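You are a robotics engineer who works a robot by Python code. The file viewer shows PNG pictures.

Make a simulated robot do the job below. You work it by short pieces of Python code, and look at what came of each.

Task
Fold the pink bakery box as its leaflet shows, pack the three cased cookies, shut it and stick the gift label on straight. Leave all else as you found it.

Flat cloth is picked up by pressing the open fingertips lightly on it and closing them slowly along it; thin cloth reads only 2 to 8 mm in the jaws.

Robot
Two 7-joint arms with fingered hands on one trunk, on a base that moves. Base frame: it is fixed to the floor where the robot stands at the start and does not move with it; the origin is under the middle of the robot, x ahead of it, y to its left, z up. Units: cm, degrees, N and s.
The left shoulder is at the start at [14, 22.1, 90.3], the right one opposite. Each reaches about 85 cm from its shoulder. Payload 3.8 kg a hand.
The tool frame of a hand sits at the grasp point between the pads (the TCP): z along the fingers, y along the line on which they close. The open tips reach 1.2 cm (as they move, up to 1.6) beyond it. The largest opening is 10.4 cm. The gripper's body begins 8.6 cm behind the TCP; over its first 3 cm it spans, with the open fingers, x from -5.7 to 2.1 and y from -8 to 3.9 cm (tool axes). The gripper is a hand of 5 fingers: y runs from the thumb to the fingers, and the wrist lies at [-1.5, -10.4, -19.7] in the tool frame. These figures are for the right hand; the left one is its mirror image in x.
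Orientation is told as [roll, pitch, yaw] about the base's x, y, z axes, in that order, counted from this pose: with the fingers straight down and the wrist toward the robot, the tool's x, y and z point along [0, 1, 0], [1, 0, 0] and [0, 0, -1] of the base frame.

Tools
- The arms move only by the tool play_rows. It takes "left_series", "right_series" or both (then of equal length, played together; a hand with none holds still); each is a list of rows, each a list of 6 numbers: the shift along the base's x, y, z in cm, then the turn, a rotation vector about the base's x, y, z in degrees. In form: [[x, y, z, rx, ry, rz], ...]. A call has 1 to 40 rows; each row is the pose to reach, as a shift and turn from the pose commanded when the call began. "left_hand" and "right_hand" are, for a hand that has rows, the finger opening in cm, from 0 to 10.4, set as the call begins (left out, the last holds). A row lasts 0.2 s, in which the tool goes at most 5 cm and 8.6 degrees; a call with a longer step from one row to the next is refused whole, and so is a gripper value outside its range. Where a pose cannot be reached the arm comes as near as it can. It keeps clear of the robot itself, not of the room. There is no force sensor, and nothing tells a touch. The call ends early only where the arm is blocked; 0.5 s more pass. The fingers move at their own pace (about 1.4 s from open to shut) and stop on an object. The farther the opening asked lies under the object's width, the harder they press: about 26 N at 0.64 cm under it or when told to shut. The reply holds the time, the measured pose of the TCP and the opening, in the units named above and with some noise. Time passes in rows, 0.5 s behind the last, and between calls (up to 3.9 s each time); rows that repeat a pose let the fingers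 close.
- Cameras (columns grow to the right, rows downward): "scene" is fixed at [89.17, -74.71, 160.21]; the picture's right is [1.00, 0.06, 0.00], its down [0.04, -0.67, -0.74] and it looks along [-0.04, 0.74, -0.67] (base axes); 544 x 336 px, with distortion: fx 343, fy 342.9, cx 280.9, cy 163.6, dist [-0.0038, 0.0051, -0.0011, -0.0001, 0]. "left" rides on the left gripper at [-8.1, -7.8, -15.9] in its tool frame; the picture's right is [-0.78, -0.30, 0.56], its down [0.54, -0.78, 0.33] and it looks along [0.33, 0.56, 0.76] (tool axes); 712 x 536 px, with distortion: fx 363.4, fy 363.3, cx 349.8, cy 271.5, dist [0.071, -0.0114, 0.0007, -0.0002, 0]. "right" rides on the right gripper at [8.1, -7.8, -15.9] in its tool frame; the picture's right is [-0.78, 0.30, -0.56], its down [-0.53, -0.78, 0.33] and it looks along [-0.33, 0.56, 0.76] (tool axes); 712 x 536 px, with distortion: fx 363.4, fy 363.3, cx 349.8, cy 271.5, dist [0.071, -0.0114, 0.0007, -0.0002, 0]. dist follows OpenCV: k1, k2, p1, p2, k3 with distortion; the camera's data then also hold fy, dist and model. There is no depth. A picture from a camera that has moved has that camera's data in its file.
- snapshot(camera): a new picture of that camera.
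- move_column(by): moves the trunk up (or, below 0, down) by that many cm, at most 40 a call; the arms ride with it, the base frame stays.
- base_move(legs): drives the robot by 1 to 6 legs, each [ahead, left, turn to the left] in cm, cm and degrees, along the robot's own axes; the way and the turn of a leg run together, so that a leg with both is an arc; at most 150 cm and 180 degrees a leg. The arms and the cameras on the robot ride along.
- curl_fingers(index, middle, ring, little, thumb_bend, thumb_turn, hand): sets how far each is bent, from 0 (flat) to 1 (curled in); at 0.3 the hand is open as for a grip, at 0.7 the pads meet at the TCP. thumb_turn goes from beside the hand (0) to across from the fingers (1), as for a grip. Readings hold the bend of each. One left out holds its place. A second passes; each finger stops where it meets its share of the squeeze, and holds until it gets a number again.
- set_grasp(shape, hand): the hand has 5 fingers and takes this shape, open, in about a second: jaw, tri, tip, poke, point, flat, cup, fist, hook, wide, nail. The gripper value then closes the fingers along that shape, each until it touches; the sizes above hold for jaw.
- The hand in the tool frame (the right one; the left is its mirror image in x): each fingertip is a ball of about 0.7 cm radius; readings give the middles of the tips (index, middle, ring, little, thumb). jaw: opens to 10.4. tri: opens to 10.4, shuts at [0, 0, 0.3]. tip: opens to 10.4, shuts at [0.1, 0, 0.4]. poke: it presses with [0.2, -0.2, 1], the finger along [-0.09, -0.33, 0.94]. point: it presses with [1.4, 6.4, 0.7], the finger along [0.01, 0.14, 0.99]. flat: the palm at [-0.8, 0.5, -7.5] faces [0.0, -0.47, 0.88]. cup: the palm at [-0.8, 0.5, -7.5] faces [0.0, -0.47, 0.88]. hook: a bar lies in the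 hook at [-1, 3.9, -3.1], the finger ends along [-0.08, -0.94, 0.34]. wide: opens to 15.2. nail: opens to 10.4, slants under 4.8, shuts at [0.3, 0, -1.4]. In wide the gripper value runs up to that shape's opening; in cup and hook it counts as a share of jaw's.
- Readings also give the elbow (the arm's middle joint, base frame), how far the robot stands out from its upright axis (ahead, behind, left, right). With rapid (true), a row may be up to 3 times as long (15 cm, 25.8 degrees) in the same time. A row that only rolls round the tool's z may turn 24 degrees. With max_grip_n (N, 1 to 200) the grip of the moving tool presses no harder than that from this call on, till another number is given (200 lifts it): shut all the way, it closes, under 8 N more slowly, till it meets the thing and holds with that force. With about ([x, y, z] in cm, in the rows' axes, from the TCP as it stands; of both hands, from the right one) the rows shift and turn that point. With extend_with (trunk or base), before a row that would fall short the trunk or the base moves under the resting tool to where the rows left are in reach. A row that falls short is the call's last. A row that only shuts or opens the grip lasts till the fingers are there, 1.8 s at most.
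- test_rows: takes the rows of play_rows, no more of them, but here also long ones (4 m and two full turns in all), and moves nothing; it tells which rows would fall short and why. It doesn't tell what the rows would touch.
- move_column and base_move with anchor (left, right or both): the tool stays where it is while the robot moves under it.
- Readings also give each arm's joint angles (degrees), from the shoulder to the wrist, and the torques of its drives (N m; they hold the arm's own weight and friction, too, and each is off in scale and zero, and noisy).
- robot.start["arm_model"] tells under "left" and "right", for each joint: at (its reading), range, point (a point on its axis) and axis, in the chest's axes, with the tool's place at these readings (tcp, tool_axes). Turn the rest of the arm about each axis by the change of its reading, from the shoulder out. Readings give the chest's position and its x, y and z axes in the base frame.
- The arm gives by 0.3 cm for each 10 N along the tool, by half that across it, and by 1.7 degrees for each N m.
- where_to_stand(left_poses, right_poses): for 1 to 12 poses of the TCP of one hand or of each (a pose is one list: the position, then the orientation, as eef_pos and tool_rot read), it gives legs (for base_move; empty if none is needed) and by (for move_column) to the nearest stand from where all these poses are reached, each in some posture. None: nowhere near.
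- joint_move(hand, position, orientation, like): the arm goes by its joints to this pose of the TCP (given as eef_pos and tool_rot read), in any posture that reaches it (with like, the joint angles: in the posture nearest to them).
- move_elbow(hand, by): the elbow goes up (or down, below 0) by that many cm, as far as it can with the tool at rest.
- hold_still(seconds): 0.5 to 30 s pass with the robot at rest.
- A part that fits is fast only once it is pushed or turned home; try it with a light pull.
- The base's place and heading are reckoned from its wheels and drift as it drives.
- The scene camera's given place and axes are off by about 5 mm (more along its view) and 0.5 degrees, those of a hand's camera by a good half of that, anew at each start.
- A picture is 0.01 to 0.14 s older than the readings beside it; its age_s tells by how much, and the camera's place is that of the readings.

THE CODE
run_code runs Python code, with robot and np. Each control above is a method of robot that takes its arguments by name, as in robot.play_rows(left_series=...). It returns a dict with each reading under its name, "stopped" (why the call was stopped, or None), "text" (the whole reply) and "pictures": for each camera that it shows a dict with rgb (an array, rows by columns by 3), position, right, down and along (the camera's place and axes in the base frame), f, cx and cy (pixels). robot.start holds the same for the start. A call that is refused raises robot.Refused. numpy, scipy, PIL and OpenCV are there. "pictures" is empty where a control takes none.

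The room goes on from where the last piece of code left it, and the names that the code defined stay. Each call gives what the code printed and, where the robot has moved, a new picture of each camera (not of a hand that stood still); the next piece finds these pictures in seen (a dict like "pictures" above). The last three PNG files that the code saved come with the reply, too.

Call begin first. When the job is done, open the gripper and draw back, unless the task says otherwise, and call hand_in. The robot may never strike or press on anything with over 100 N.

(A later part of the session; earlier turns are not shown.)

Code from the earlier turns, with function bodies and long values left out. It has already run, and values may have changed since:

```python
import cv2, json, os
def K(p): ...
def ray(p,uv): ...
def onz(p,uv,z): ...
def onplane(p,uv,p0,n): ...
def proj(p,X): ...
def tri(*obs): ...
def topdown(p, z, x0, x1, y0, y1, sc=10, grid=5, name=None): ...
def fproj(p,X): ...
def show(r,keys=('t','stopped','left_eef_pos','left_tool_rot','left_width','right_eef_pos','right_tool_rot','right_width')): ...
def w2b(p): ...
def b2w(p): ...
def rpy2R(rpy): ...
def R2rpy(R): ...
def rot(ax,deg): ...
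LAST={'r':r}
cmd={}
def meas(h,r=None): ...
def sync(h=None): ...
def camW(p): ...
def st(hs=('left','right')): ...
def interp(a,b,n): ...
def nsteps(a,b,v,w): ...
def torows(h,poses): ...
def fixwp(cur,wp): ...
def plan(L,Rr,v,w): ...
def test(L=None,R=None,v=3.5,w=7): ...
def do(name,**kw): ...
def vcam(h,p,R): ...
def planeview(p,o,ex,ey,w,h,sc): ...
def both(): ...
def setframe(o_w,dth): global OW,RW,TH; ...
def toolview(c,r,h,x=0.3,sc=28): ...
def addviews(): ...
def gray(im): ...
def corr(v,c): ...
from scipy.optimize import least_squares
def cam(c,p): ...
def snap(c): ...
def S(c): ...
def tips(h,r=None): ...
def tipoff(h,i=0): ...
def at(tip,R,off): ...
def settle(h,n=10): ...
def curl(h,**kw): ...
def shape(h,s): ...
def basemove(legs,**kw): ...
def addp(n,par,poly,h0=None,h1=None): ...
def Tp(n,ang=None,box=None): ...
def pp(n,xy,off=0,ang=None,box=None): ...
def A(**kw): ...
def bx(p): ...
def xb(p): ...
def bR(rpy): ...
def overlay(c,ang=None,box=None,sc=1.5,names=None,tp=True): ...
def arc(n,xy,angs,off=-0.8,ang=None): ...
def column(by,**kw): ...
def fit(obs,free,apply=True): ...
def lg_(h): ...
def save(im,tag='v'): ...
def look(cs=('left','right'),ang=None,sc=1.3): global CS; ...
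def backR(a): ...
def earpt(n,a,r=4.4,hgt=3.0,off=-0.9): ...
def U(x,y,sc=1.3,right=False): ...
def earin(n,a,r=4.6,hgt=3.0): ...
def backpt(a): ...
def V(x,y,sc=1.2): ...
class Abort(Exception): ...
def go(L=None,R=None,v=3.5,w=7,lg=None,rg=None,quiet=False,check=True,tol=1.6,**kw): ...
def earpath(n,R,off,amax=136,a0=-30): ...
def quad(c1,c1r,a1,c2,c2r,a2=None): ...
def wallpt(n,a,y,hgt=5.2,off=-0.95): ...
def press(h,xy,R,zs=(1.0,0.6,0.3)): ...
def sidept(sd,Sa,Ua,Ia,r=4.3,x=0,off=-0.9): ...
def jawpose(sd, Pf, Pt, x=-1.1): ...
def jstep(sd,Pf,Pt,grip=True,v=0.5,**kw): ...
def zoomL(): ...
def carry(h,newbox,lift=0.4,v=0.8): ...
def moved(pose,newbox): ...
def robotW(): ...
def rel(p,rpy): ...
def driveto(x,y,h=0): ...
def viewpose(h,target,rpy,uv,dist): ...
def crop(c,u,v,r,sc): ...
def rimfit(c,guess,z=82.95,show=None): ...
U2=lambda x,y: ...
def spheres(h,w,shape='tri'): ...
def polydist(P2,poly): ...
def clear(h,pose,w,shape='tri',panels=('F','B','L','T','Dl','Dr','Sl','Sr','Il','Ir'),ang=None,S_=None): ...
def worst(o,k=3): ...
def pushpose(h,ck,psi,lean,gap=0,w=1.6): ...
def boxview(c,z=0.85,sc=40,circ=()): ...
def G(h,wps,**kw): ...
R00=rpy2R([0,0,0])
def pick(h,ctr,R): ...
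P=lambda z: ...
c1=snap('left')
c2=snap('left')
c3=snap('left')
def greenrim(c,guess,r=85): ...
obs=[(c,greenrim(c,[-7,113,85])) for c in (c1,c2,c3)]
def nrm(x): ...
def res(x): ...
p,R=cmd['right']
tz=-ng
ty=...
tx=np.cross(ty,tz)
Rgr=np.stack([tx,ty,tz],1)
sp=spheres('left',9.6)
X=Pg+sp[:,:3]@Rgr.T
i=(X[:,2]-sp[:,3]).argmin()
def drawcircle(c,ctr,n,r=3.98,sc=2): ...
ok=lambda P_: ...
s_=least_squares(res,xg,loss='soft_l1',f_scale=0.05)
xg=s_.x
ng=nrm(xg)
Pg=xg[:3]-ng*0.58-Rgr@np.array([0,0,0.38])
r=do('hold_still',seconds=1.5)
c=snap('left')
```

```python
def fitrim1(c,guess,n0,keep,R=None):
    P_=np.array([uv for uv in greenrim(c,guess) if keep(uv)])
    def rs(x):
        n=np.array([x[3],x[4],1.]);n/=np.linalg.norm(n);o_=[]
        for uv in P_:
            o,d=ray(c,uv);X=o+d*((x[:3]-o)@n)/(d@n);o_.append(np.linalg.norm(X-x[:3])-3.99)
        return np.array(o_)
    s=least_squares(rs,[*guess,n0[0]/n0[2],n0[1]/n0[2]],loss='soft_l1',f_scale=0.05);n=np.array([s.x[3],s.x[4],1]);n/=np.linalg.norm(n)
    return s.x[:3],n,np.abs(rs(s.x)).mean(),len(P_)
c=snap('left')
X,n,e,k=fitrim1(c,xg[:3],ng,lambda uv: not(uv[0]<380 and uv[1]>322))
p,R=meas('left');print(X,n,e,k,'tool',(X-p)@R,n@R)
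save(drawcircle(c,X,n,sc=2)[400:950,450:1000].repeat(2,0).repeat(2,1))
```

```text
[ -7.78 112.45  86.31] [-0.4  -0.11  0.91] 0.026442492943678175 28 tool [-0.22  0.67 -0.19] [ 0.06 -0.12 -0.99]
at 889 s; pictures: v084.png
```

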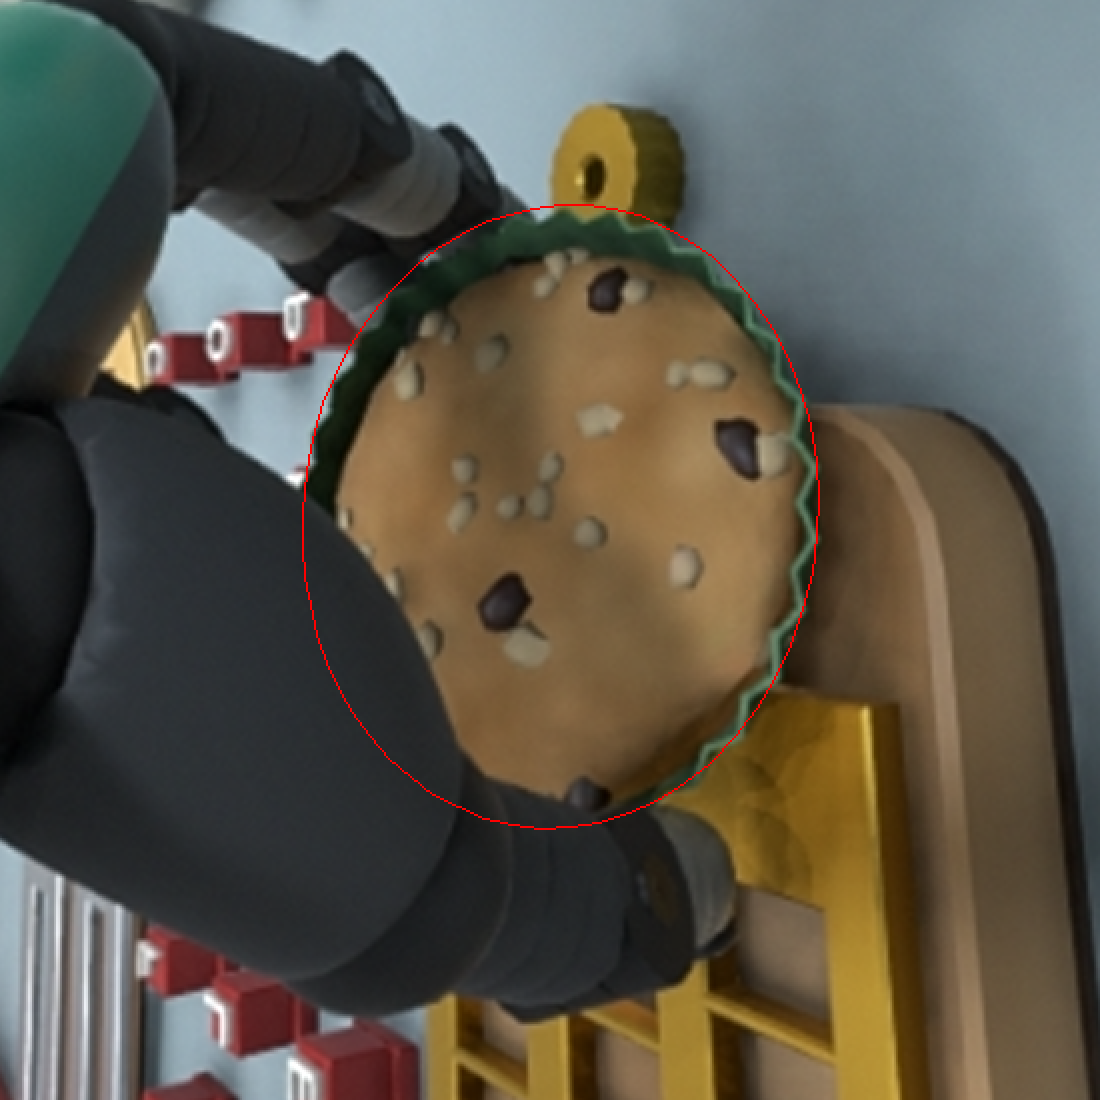

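```python
Rl=rpy2R([0,0,-40])
c0=snap('left')
G('left',[(Pg+[0,0,1.6],Rgr)],v=0.6,quiet=True)
r=G('left',[(np.array([-6,104,87.5]),rpy2R([10,0,-50])),(np.array([-4.5,98.5,86]),Rl),(np.array([-4.5,98.5,84.6]),Rl)],v=1.8,w=4,check=False)
print(r['left_fingertips'])
c1_=snap('left')
r=do('hold_still',seconds=8);print(r['left_width'],r['left_fingertips'])
c2_=snap('left')
save(np.hstack([crop(c,368,325,90,3.4) for c in (c0,c1_,c2_)]))
```

```text
left p [-4.39 98.71 84.57] rpy [  0.5  -0.2 -40. ] w 7.62 | dev [ 0.11  0.21 -0.03] [ 0.3 -0.5  0. ] q [ 42  34 -42 107  44 -71   7]
t 893.3 stopped None
[[-0.76, 4.92, 0.38], [0.88, 4.45, 0.41], [2.49, -0.58, -6.22], [3.73, -0.66, -6.8], [0.0, -4.15, 0.37]]
7.31 [[-0.73, 4.63, 0.42], [0.89, 4.32, 0.29], [2.49, -0.58, -6.22], [3.73, -0.66, -6.8], [-0.03, -4.19, 0.29]]
at 901 s; pictures: scene, left, v085.png
```

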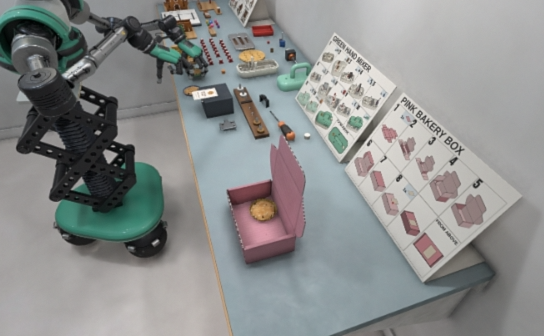

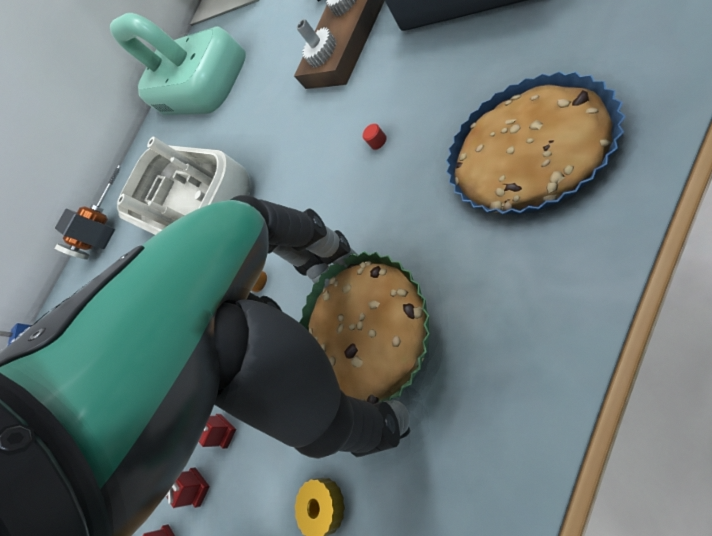

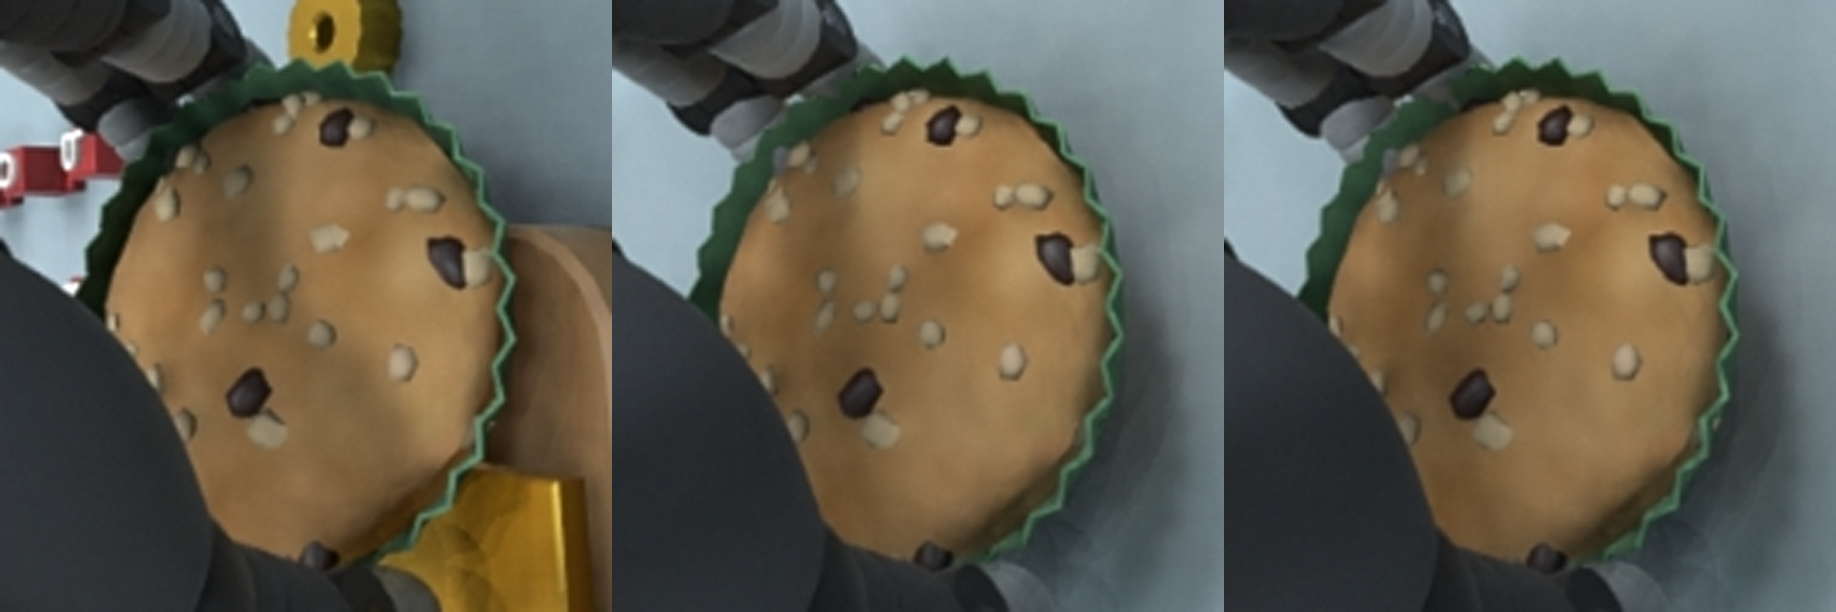

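```python
cs=[snap('left')]
for i in range(2):
    r=do('hold_still',seconds=10);print(r['left_width'],r['left_fingertips']);cs.append(snap('left'))
save(np.hstack([crop(c,368,325,90,3.4) for c in cs]))
def flow(ca,cb,box=(335,275,420,385)):
    a=cv2.cvtColor(ca['rgb'],cv2.COLOR_RGB2GRAY).astype(np.float32);b=cv2.cvtColor(cb['rgb'],cv2.COLOR_RGB2GRAY).astype(np.float32)
    x0,y0,x1,y1=box;win=cv2.createHanningWindow((x1-x0,y1-y0),cv2.CV_32F)
    return np.round(cv2.phaseCorrelate(a[y0:y1,x0:x1].copy(),b[y0:y1,x0:x1].copy(),win)[0],2)
print(flow(c1_,c2_),flow(cs[0],cs[1]),flow(cs[0],cs[2]))
```

```text
7.16 [[-0.73, 4.63, 0.42], [0.88, 4.38, 0.46], [2.49, -0.58, -6.22], [3.73, -0.66, -6.8], [-0.03, -4.19, 0.29]]
7.5 [[-0.73, 4.63, 0.42], [0.88, 4.38, 0.46], [2.49, -0.58, -6.22], [3.73, -0.66, -6.8], [-0.02, -4.09, 0.43]]
[0.37 0.09] [-0.69 -0.01] [0.15 0.01]
at 921 s; pictures: scene, v086.png
```

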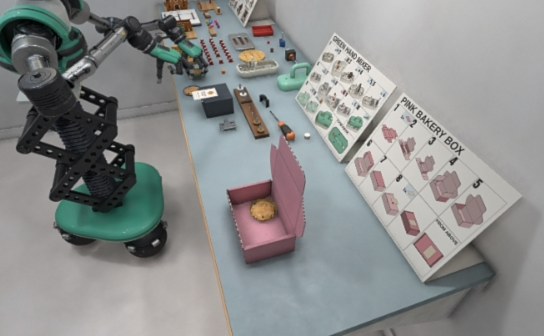

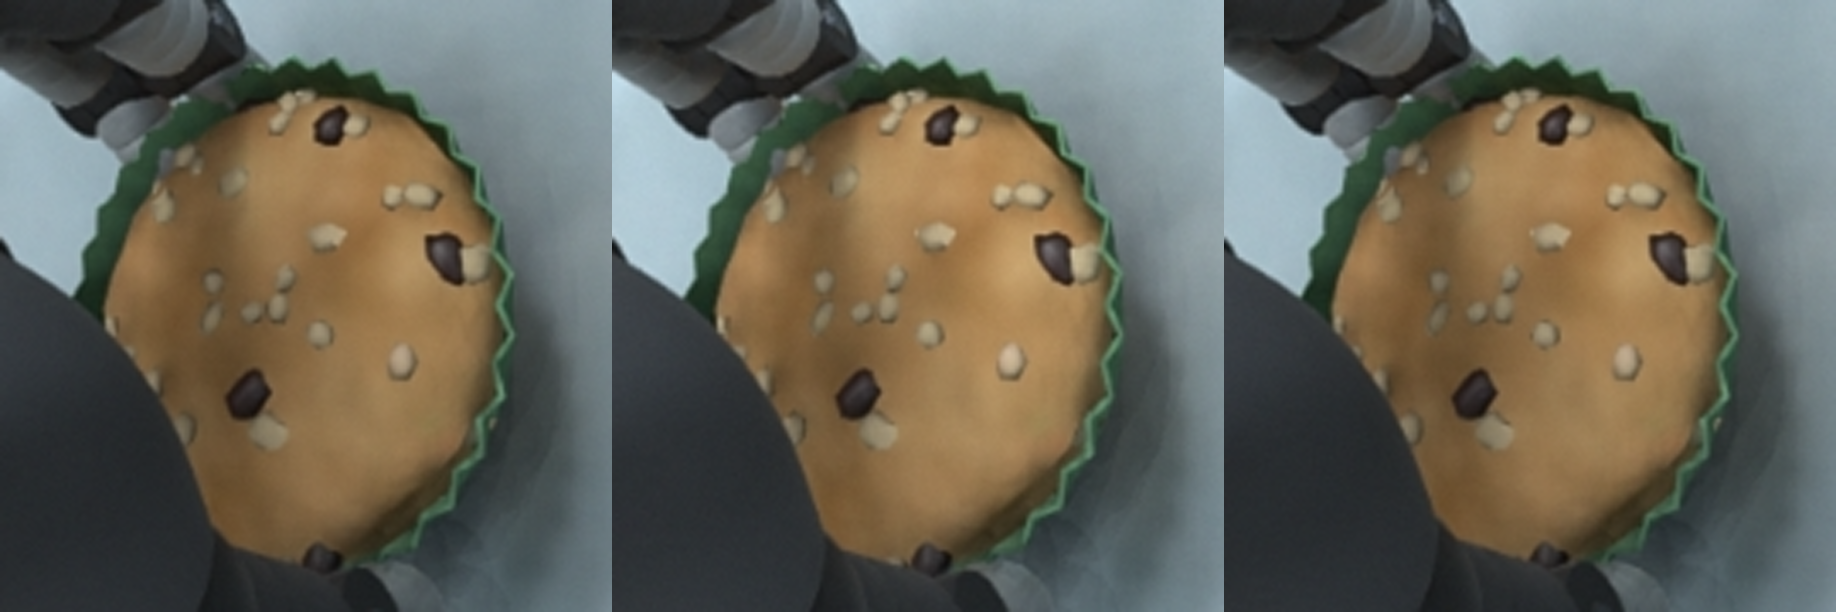

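```python
for yaw in (-25,-35,-45,-55):
    for xy in ((-0.4,-3.3),(-0.9,-3.1)):
        R=bR([0,0,yaw]);p=bx([*xy,1.15])-R@np.array([-0.2,0.5,0])
        print(yaw,xy,worst(clear('left',(p,R),8.5),5)[1:])
G('left',[(np.array([-5,98.5,90]),Rl),(np.array([-8,108,97]),Rl)],v=2.2,quiet=True)
ca=snap('left')
basemove([[0,-92,0]]);print(robotW())
cb=snap('left');print(flow(cs[0],ca),flow(cs[0],cb),LAST['r']['left_width'])
look(['left'],sc=2)
```

```text
-25 (-0.4, -3.3) [('table', (0.2, 0)), ('B', (0.9, 15)), ('L', (1.3, 19)), ('Ir', (2.5, 7))]
-25 (-0.9, -3.1) [('table', (0.2, 0)), ('B', (1.4, 15)), ('L', (1.7, 19)), ('Ir', (2.7, 7))]
-35 (-0.4, -3.3) [('table', (0.2, 0)), ('B', (1.2, 15)), ('L', (1.5, 47)), ('Ir', (1.8, 7))]
-35 (-0.9, -3.1) [('table', (0.2, 0)), ('B', (1.7, 15)), ('L', (2.0, 47)), ('Ir', (2.0, 7))]
-45 (-0.4, -3.3) [('F', (0.7, 51)), ('L', (1.1, 47)), ('Ir', (1.2, 7)), ('B', (1.4, 45))]
-45 (-0.9, -3.1) [('table', (0.2, 0)), ('Ir', (1.4, 7)), ('L', (1.6, 47)), ('B', (1.9, 45))]
-55 (-0.4, -3.3) [('Ir', (0.7, 7)), ('L', (0.9, 47)), ('B', (1.2, 45)), ('Sr', (1.4, 7))]
-55 (-0.9, -3.1) [('Ir', (0.9, 7)), ('F', (1.1, 51)), ('L', (1.4, 47)), ('Sr', (1.6, 7))]
[32.1, -46.17, 21.5] [-56.96  -0.47   0.  ] [54.5, 39.0, 51.7, 57.5]
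(array([-56.96,  -0.47]), 0.0)
[0.29 0.03] [0.28 0.36] 7.5
at 930 s; pictures: scene, right, left, ov087.png
```

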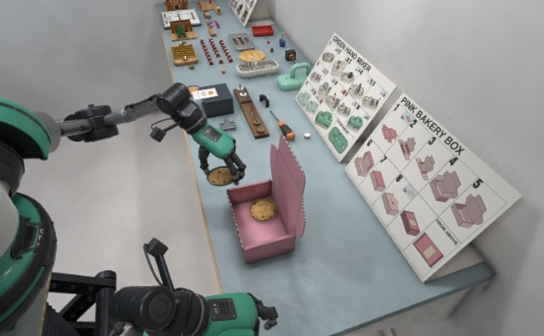

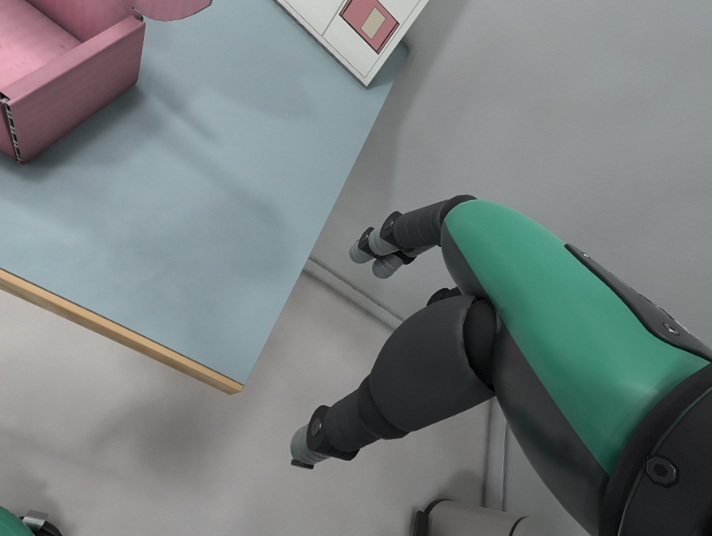

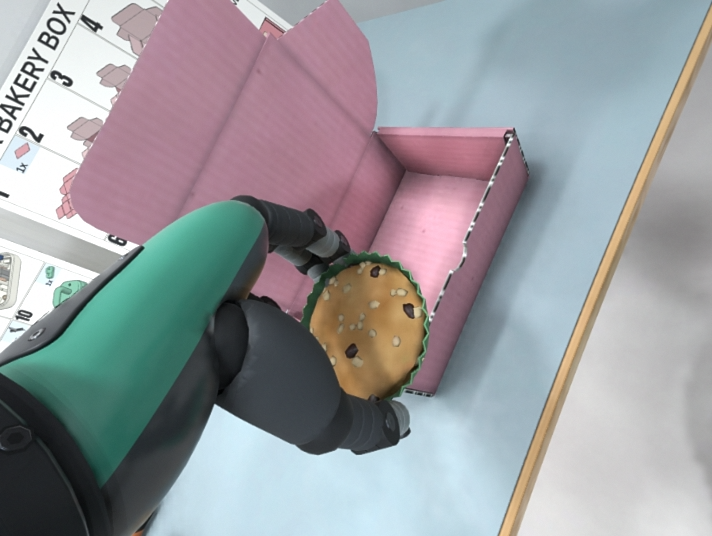

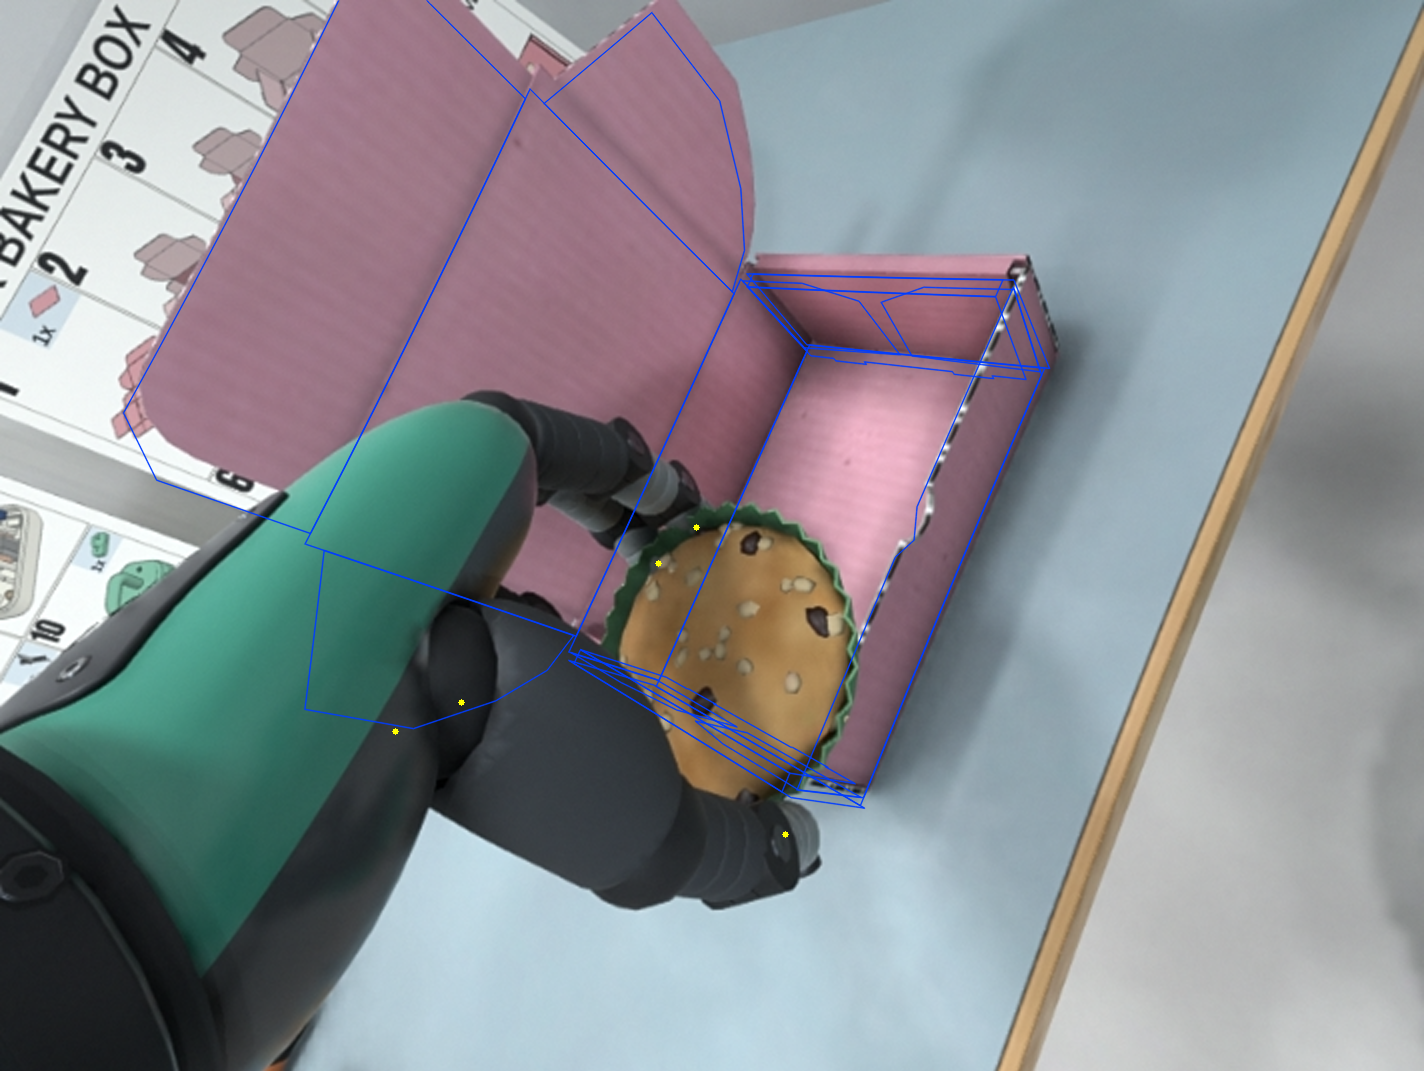

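```python
c=CS['left']
fit([(c,'Sr',(6.5,-16.7),U2(752,255)),(c,'Sr',(-6.5,-16.7),U2(1029,255)),(c,'base',(-6.4,-10.3),U2(1058,346)),(c,'base',(-6.4,10.3),U2(868,793)),(c,'L',(25.25,-9.1),U2(533,64))],['x','y','th','L'])
Rp=bR([0,0,-41]);P_=bx([-0.1,-3.4,0])-Rp@np.array([-0.2,0.5,0])
Q=lambda z,d=0:(np.array([P_[0]+d,P_[1],z]),Rp)
G('left',[Q(95,-1),Q(90.8)],v=2,quiet=True)
save(overlay(snap('left'),None,sc=1.3))
G('left',[Q(84.6)],v=1.2,quiet=True)
for z in (83.9,83.7,83.5,83.35):
    G('left',[Q(z)],v=0.35,quiet=True);m=meas('left')[0];print(z,m)
    if m[2]-z>0.15:break
```

```text
{'x': -1.0, 'y': 7.9, 'th': -1.1, 'L': -5.7} res [ 2.  1. -1.  2.  0.  0.  1. -3.  1.  2.]
83.9 [-1.42  4.95 83.88]
83.7 [-1.31  5.09 83.71]
83.5 [-1.36  5.04 83.5 ]
83.35 [-1.34  5.02 83.47]
at 936 s; pictures: scene, left, v088.png
```

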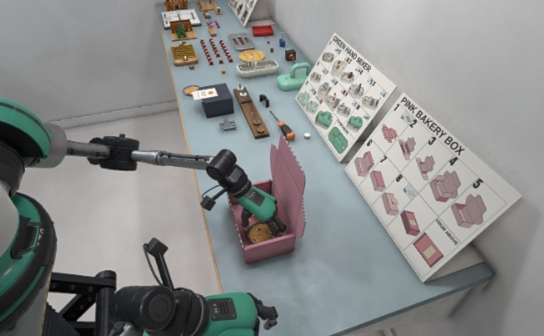

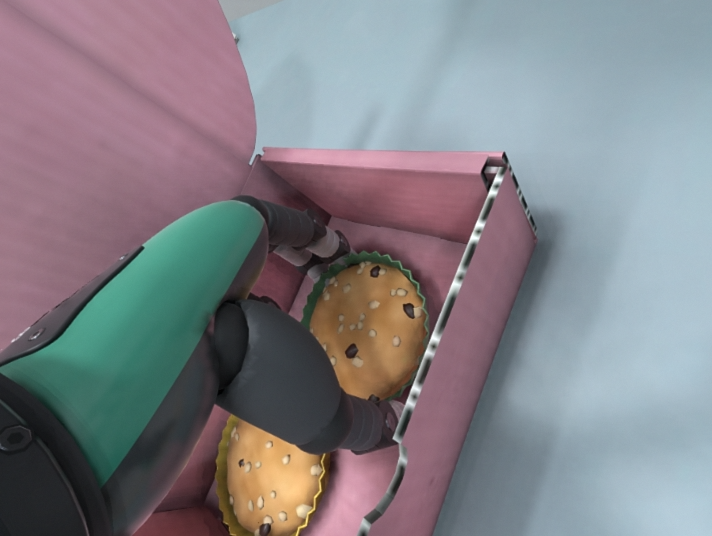

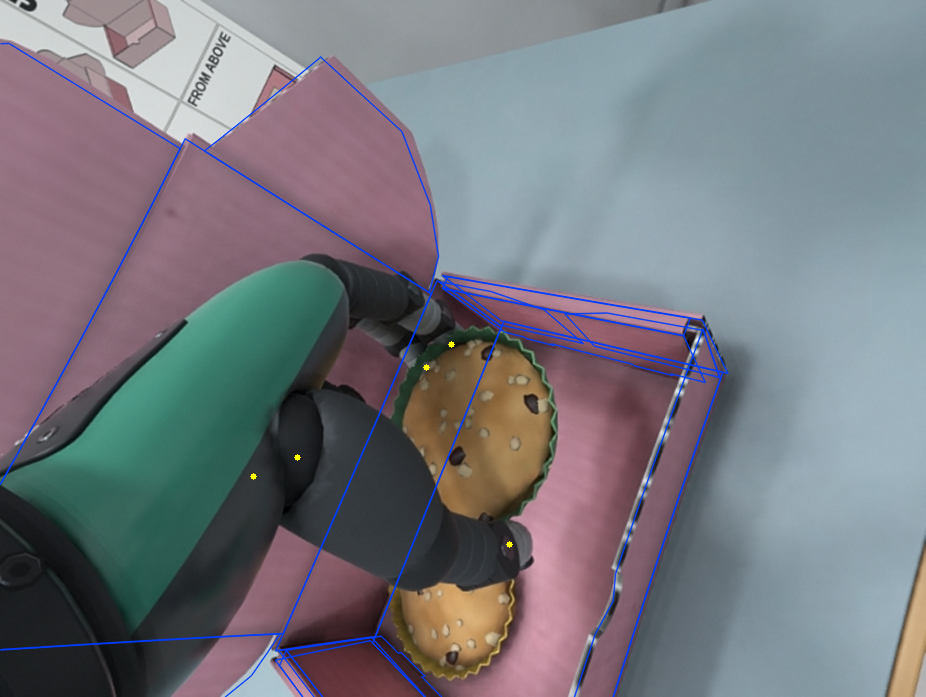

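```python
G('left',[Q(83.52)],v=0.3,quiet=True)
for g in (7.9,8.6,9.1):
    G('left',[Q(83.52)],g=g,quiet=True);r=do('hold_still',seconds=0.6);print(r['left_width'],r['left_fingertips'][:2],r['left_fingertips'][4])
save(snap('left')['rgb'])
G('left',[Q(86)],v=0.8,quiet=True)
save(snap('left')['rgb'])
```

```text
7.89 [[-0.81, 4.84, 0.41], [0.89, 4.62, 0.43]] [-0.07, -4.27, 0.4]
8.23 [[-0.78, 4.92, 0.4], [0.92, 4.91, 0.31]] [-0.06, -4.89, 0.28]
9.28 [[-0.83, 5.31, 0.42], [0.79, 5.33, 0.42]] [-0.06, -5.29, 0.27]
at 943 s; pictures: scene, left, v089.png, v090.png
```

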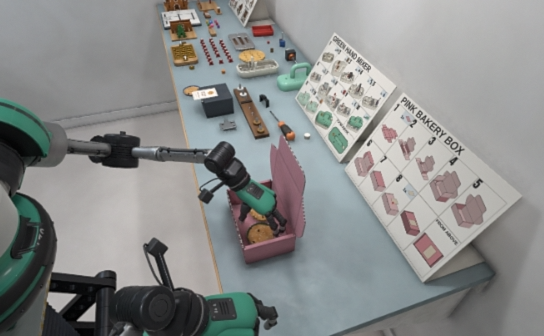

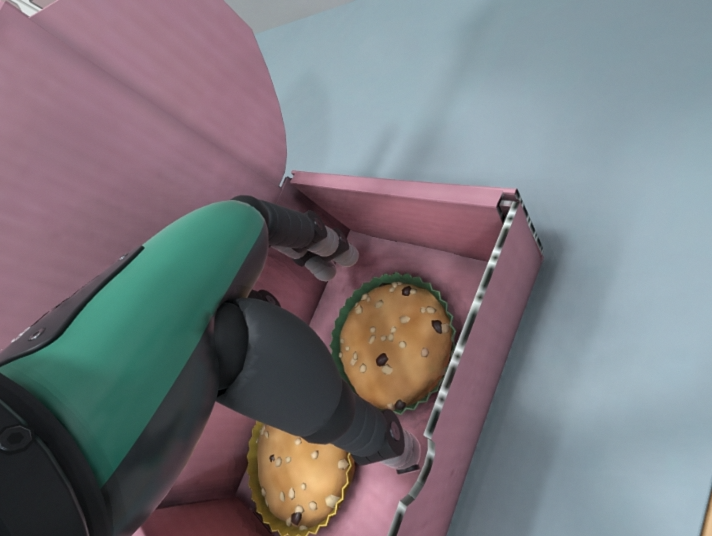

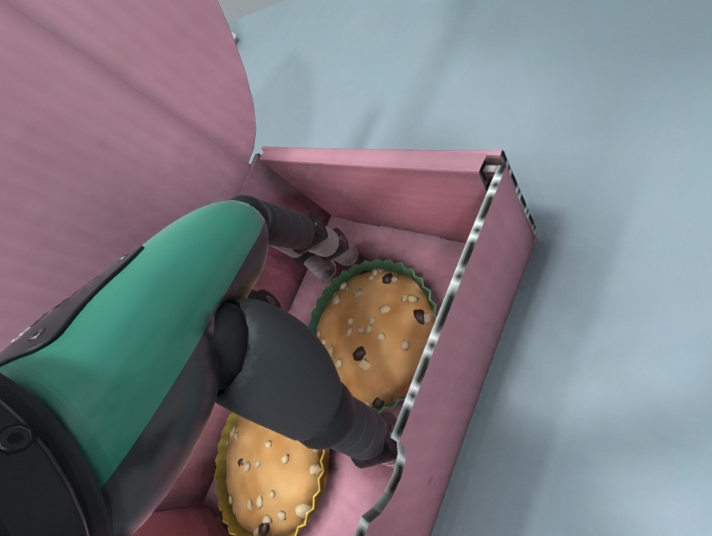

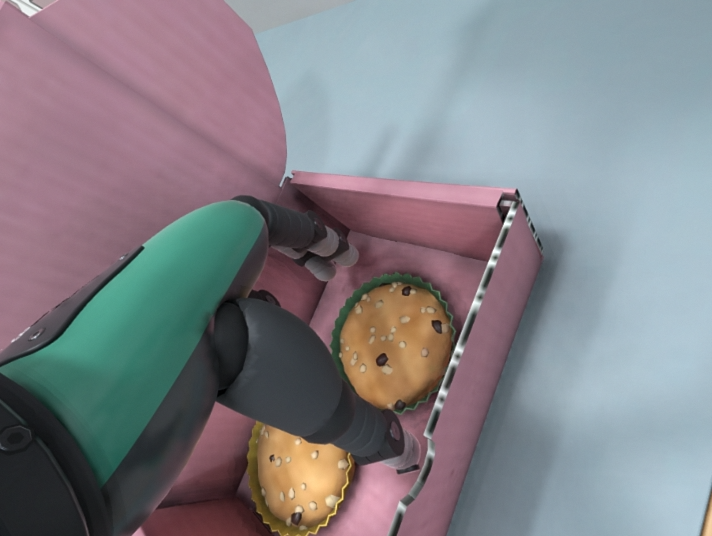

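```python
G('left',[Q(92),Q(95,-2)],v=1.8,quiet=True)
G('left',[(np.array([-8,20,98.]),rpy2R([0,0,-35]))],quiet=True)
c=snap('left');qs=[]
for g in ((2.45,4.75),(-0.1,-3.4)):
    ctr,im=rimfit(c,bx([*g,0]),z=83.18);qs.append(xb([*ctr,83]));print(qs[-1])
save(boxview(c,0.85,circ=qs))
G('left',[rel([42,24,102],[0,0,-20])],quiet=True)
basemove([[0,87,0]]);print(robotW())
G('right',[(np.array([-11,80,97.]),rpy2R([0,0,5]))],quiet=True)
c=snap('right');ctr,im=rimfit(c,np.array([-7.5,86.0]));print(ctr)
```

```text
[2.61 4.89 0.67]
[-0.37 -3.31  0.67]
[0.37, 33.06, 22.2] [-57.45  84.87   0.  ] [49.7, 39.0, 57.6, 57.4]
(array([-57.45,  84.87]), 0.6999999999999993)
[-7.93 86.2 ]
at 954 s; pictures: scene, right, left, v091.png
```

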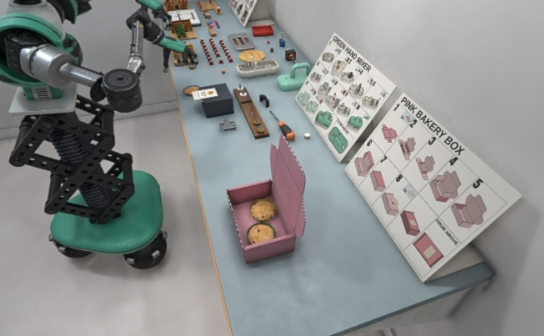

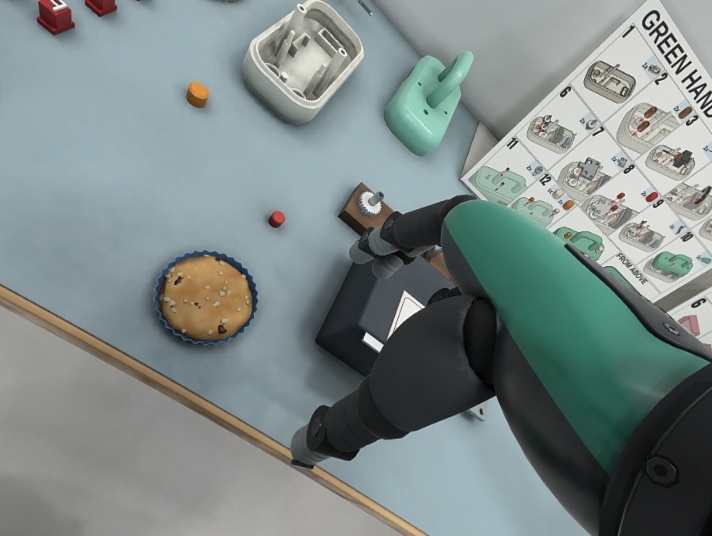

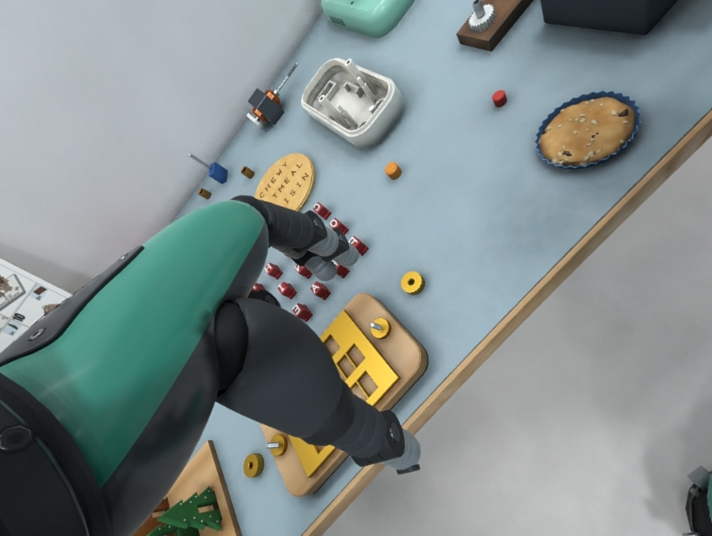

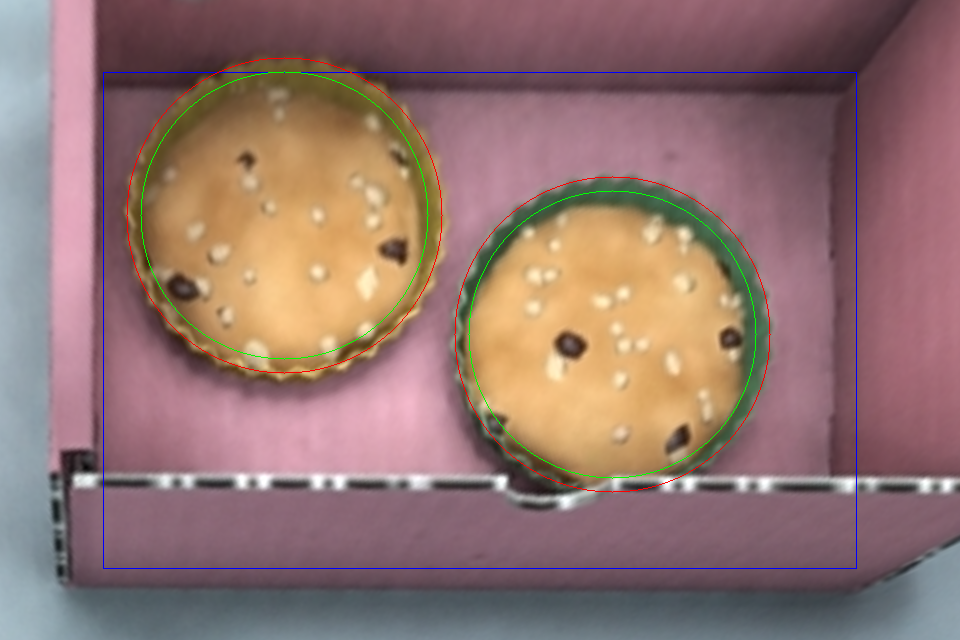

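```python
P=lambda z:(np.array([ctr[0],ctr[1],z]),R00)
G('right',[P(95),P(89)],quiet=True)
G('right',[P(84)],v=1.2,quiet=True)
G('right',[P(83.15)],v=0.4,quiet=True);print(meas('right')[0])
G('right',[P(83.15)],g=0,quiet=True,max_grip_n=3)
for i in range(3):
    r=do('hold_still',seconds=1.2);print(r['right_width'],r['right_fingertips'],meas('right')[0])
G('right',[P(82.85)],v=0.2,quiet=True);r=do('hold_still',seconds=0.7);print(r['right_width'],r['right_fingertips'],meas('right')[0],r['right_joint torques'])
ZR=meas('right')[0][2]
G('right',[P(84.3)],v=0.5,quiet=True)
cs=[snap('right')];bxr=(290,285,372,395)
for i in range(2):
    r=do('hold_still',seconds=4);cs.append(snap('right'));print(r['right_width'],flow(cs[0],cs[-1],bxr))
save(np.hstack([crop(c,340,340,90,3.4) for c in cs]))
```

```text
[-8.   86.1  83.22]
7.19 [[0.88, 4.34, 0.42], [-0.89, 4.29, 0.38], [-2.53, -0.61, -6.03], [-3.63, -0.8, -6.61], [0.04, -4.69, 0.31]] [-8.   86.09 83.21]
7.19 [[0.88, 4.34, 0.42], [-0.89, 4.29, 0.38], [-2.53, -0.61, -6.03], [-3.63, -0.8, -6.61], [0.04, -4.69, 0.31]] [-8.   86.09 83.21]
7.19 [[0.88, 4.34, 0.42], [-0.89, 4.29, 0.38], [-2.53, -0.61, -6.03], [-3.63, -0.8, -6.61], [0.04, -4.69, 0.31]] [-8.   86.09 83.21]
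7.17 [[0.88, 4.34, 0.42], [-0.91, 4.29, 0.37], [-2.53, -0.61, -6.03], [-3.63, -0.8, -6.61], [0.04, -4.69, 0.31]] [-8.   86.15 83.23] [11.88, -0.53, 5.83, 2.54, -0.24, 0.15, 0.01]
7.37 [0.11 0.22]
7.54 [-0.88  0.14]
at 974 s; pictures: scene, right, v092.png
```

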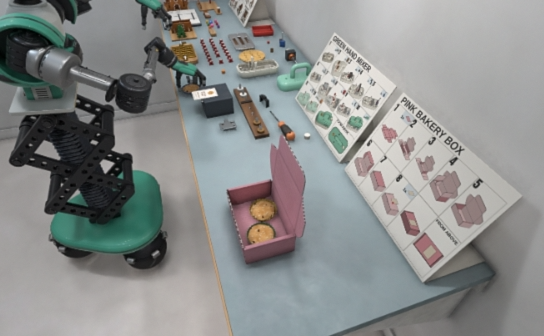

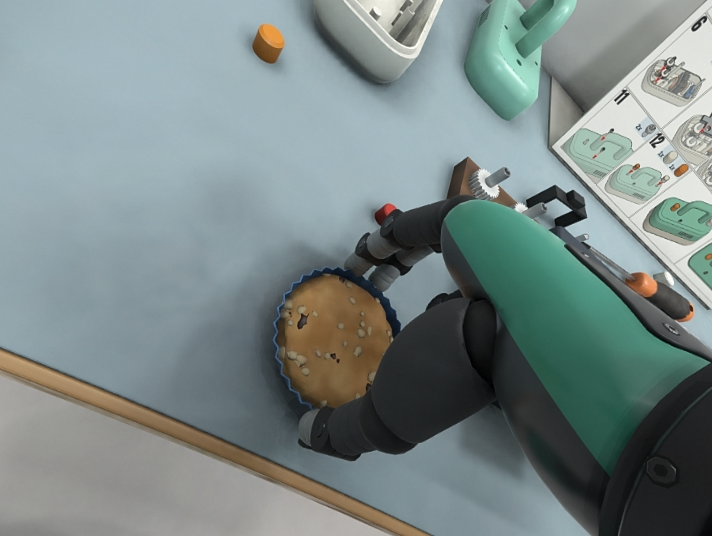

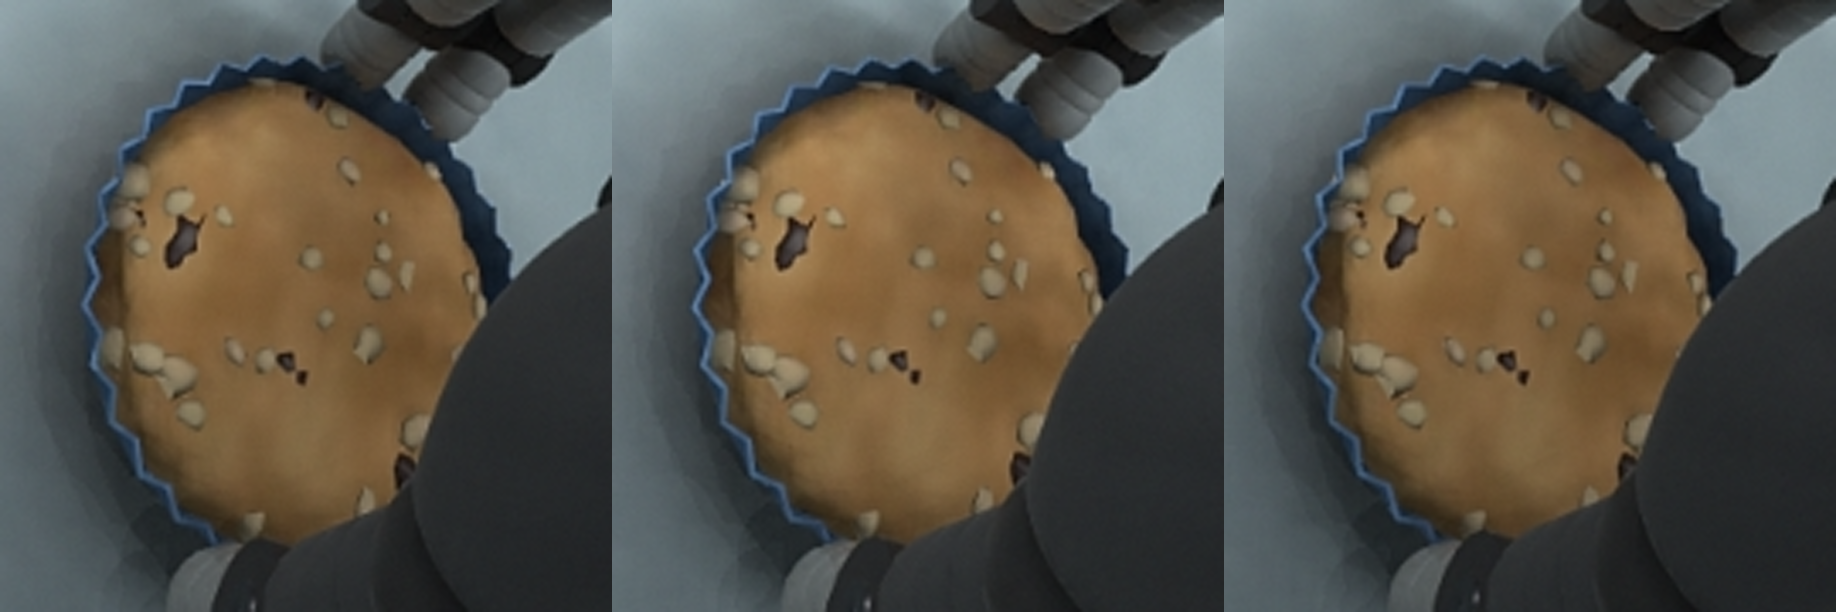

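```python
G('right',[P(83.25)],v=0.4,quiet=True)
G('right',[P(83.25)],g=8.4,quiet=True);do('hold_still',seconds=0.6)
def smooth_path(h,wps,vs):
    out=[];keep=cmd[h]
    for wp,v in zip(wps,vs):
        seg=plan([wp] if h=='left' else None,[wp] if h=='right' else None,v,7)[h];out+=seg;cmd[h]=seg[-1]
    cmd[h]=keep;return out
Pst=lambda z:(np.array([-6,42,z]),R00)
def regrip(P):
    G('right',[P(83.15)],v=0.4,quiet=True)
    G('right',[P(83.15)],g=0,quiet=True,max_grip_n=3);do('hold_still',seconds=1.0)
    r=G('right',[P(82.9)],v=0.3,quiet=True);print(r['right_width'],r['right_fingertips'],meas('right')[0]);return r
r=regrip(P)
wps=[P(84.5),P(92),(np.array([-6,80,95.]),R00),(np.array([-6,52,95.]),R00),Pst(90),Pst(84.6),Pst(83.3)]
path=smooth_path('right',wps,[1.0,4,4.5,4.8,4.5,2.8,0.7]);print(len(path))
rows=torows('right',path);t=robot.test_rows(right_series=rows)['text'];print(t[:80])
if 'every row' in t and 7.0<r['right_width']<7.7:
    t0=r['t'];r=do('play_rows',right_series=rows);cmd['right']=path[-1];print(r['t']-t0,r['right_width'],meas('right')[0])
    save(snap('right')['rgb'])
    G('right',[Pst(83.2)],v=0.3,quiet=True)
    G('right',[Pst(83.2)],g=9.2,quiet=True);do('hold_still',seconds=0.6)
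    G('right',[Pst(88),(np.array([-10,40,98.]),R00)],v=2.5)
```

```text
7.23 [[0.95, 4.4, 0.4], [-0.88, 4.55, 0.35], [-2.52, -0.65, -5.98], [-3.72, -0.61, -6.53], [-0.02, -4.51, 0.28]] [-7.92 86.03 83.15]
19
every row is in reach
right fingertips at the last pose, as now bent (base frame
4.2000000000000455 7.22 [-5.88 41.81 83.32]
right p [-9.94 39.91 98.09] rpy [ 0.2  0.  -0.3] w 9.0 | dev [ 0.06 -0.09  0.09] [ 0.2 -0.  -0.3] q [ 66 100 -58 111  85 -53  17]
t 988.6 stopped None
at 989 s; pictures: scene, right, v093.png
```

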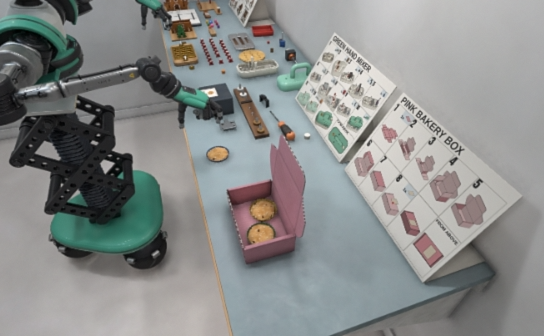

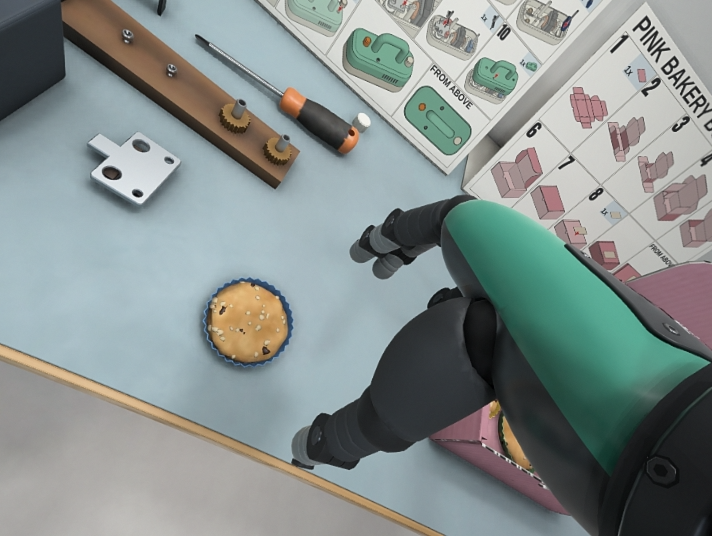

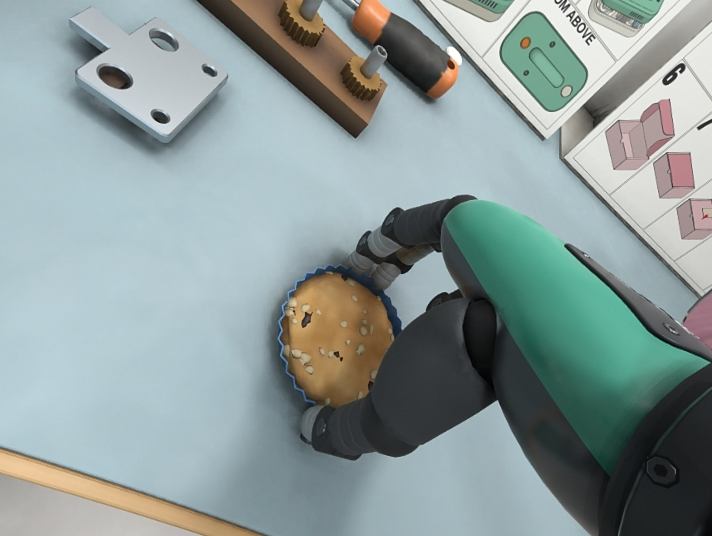

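```python
basemove([[0,-43,0]]);print(robotW())
G('right',[(np.array([-9,14,98.]),rpy2R([0,0,-25]))],quiet=True)
look(['right'],sc=2)
for yaw in (-35,-45,-55):
    for xy in ((0.9,0.8),(0.6,0.8)):
        print(yaw,xy,worst(clear('right',(bx([*xy,2.0]),bR([0,0,yaw])),8.5),4))
```

```text
[16.72, -6.44, 21.8] [-56.71  42.13   0.  ] [53.9, 39.0, 57.6, 57.3]
(array([-56.71,  42.13]), 0.3000000000000007)
-35 (0.9, 0.8) [('B', (-0.4, 3)), ('L', (-0.3, 7)), ('table', (1.0, 0)), ('F', (1.7, 51))]
-35 (0.6, 0.8) [('B', (-0.1, 3)), ('L', (0.0, 7)), ('table', (1.0, 0)), ('F', (1.4, 51))]
-45 (0.9, 0.8) [('B', (0.1, 3)), ('L', (0.2, 7)), ('table', (1.0, 0)), ('F', (2.3, 51))]
-45 (0.6, 0.8) [('B', (0.4, 3)), ('L', (0.5, 7)), ('table', (1.0, 0)), ('F', (2.0, 51))]
-55 (0.9, 0.8) [('B', (0.8, 3)), ('L', (0.8, 7)), ('table', (1.0, 0)), ('Dl', (2.7, 76))]
-55 (0.6, 0.8) [('table', (1.0, 0)), ('B', (1.1, 3)), ('L', (1.1, 7)), ('F', (2.8, 51))]
at 994 s; pictures: scene, right, left, ov094.png
```

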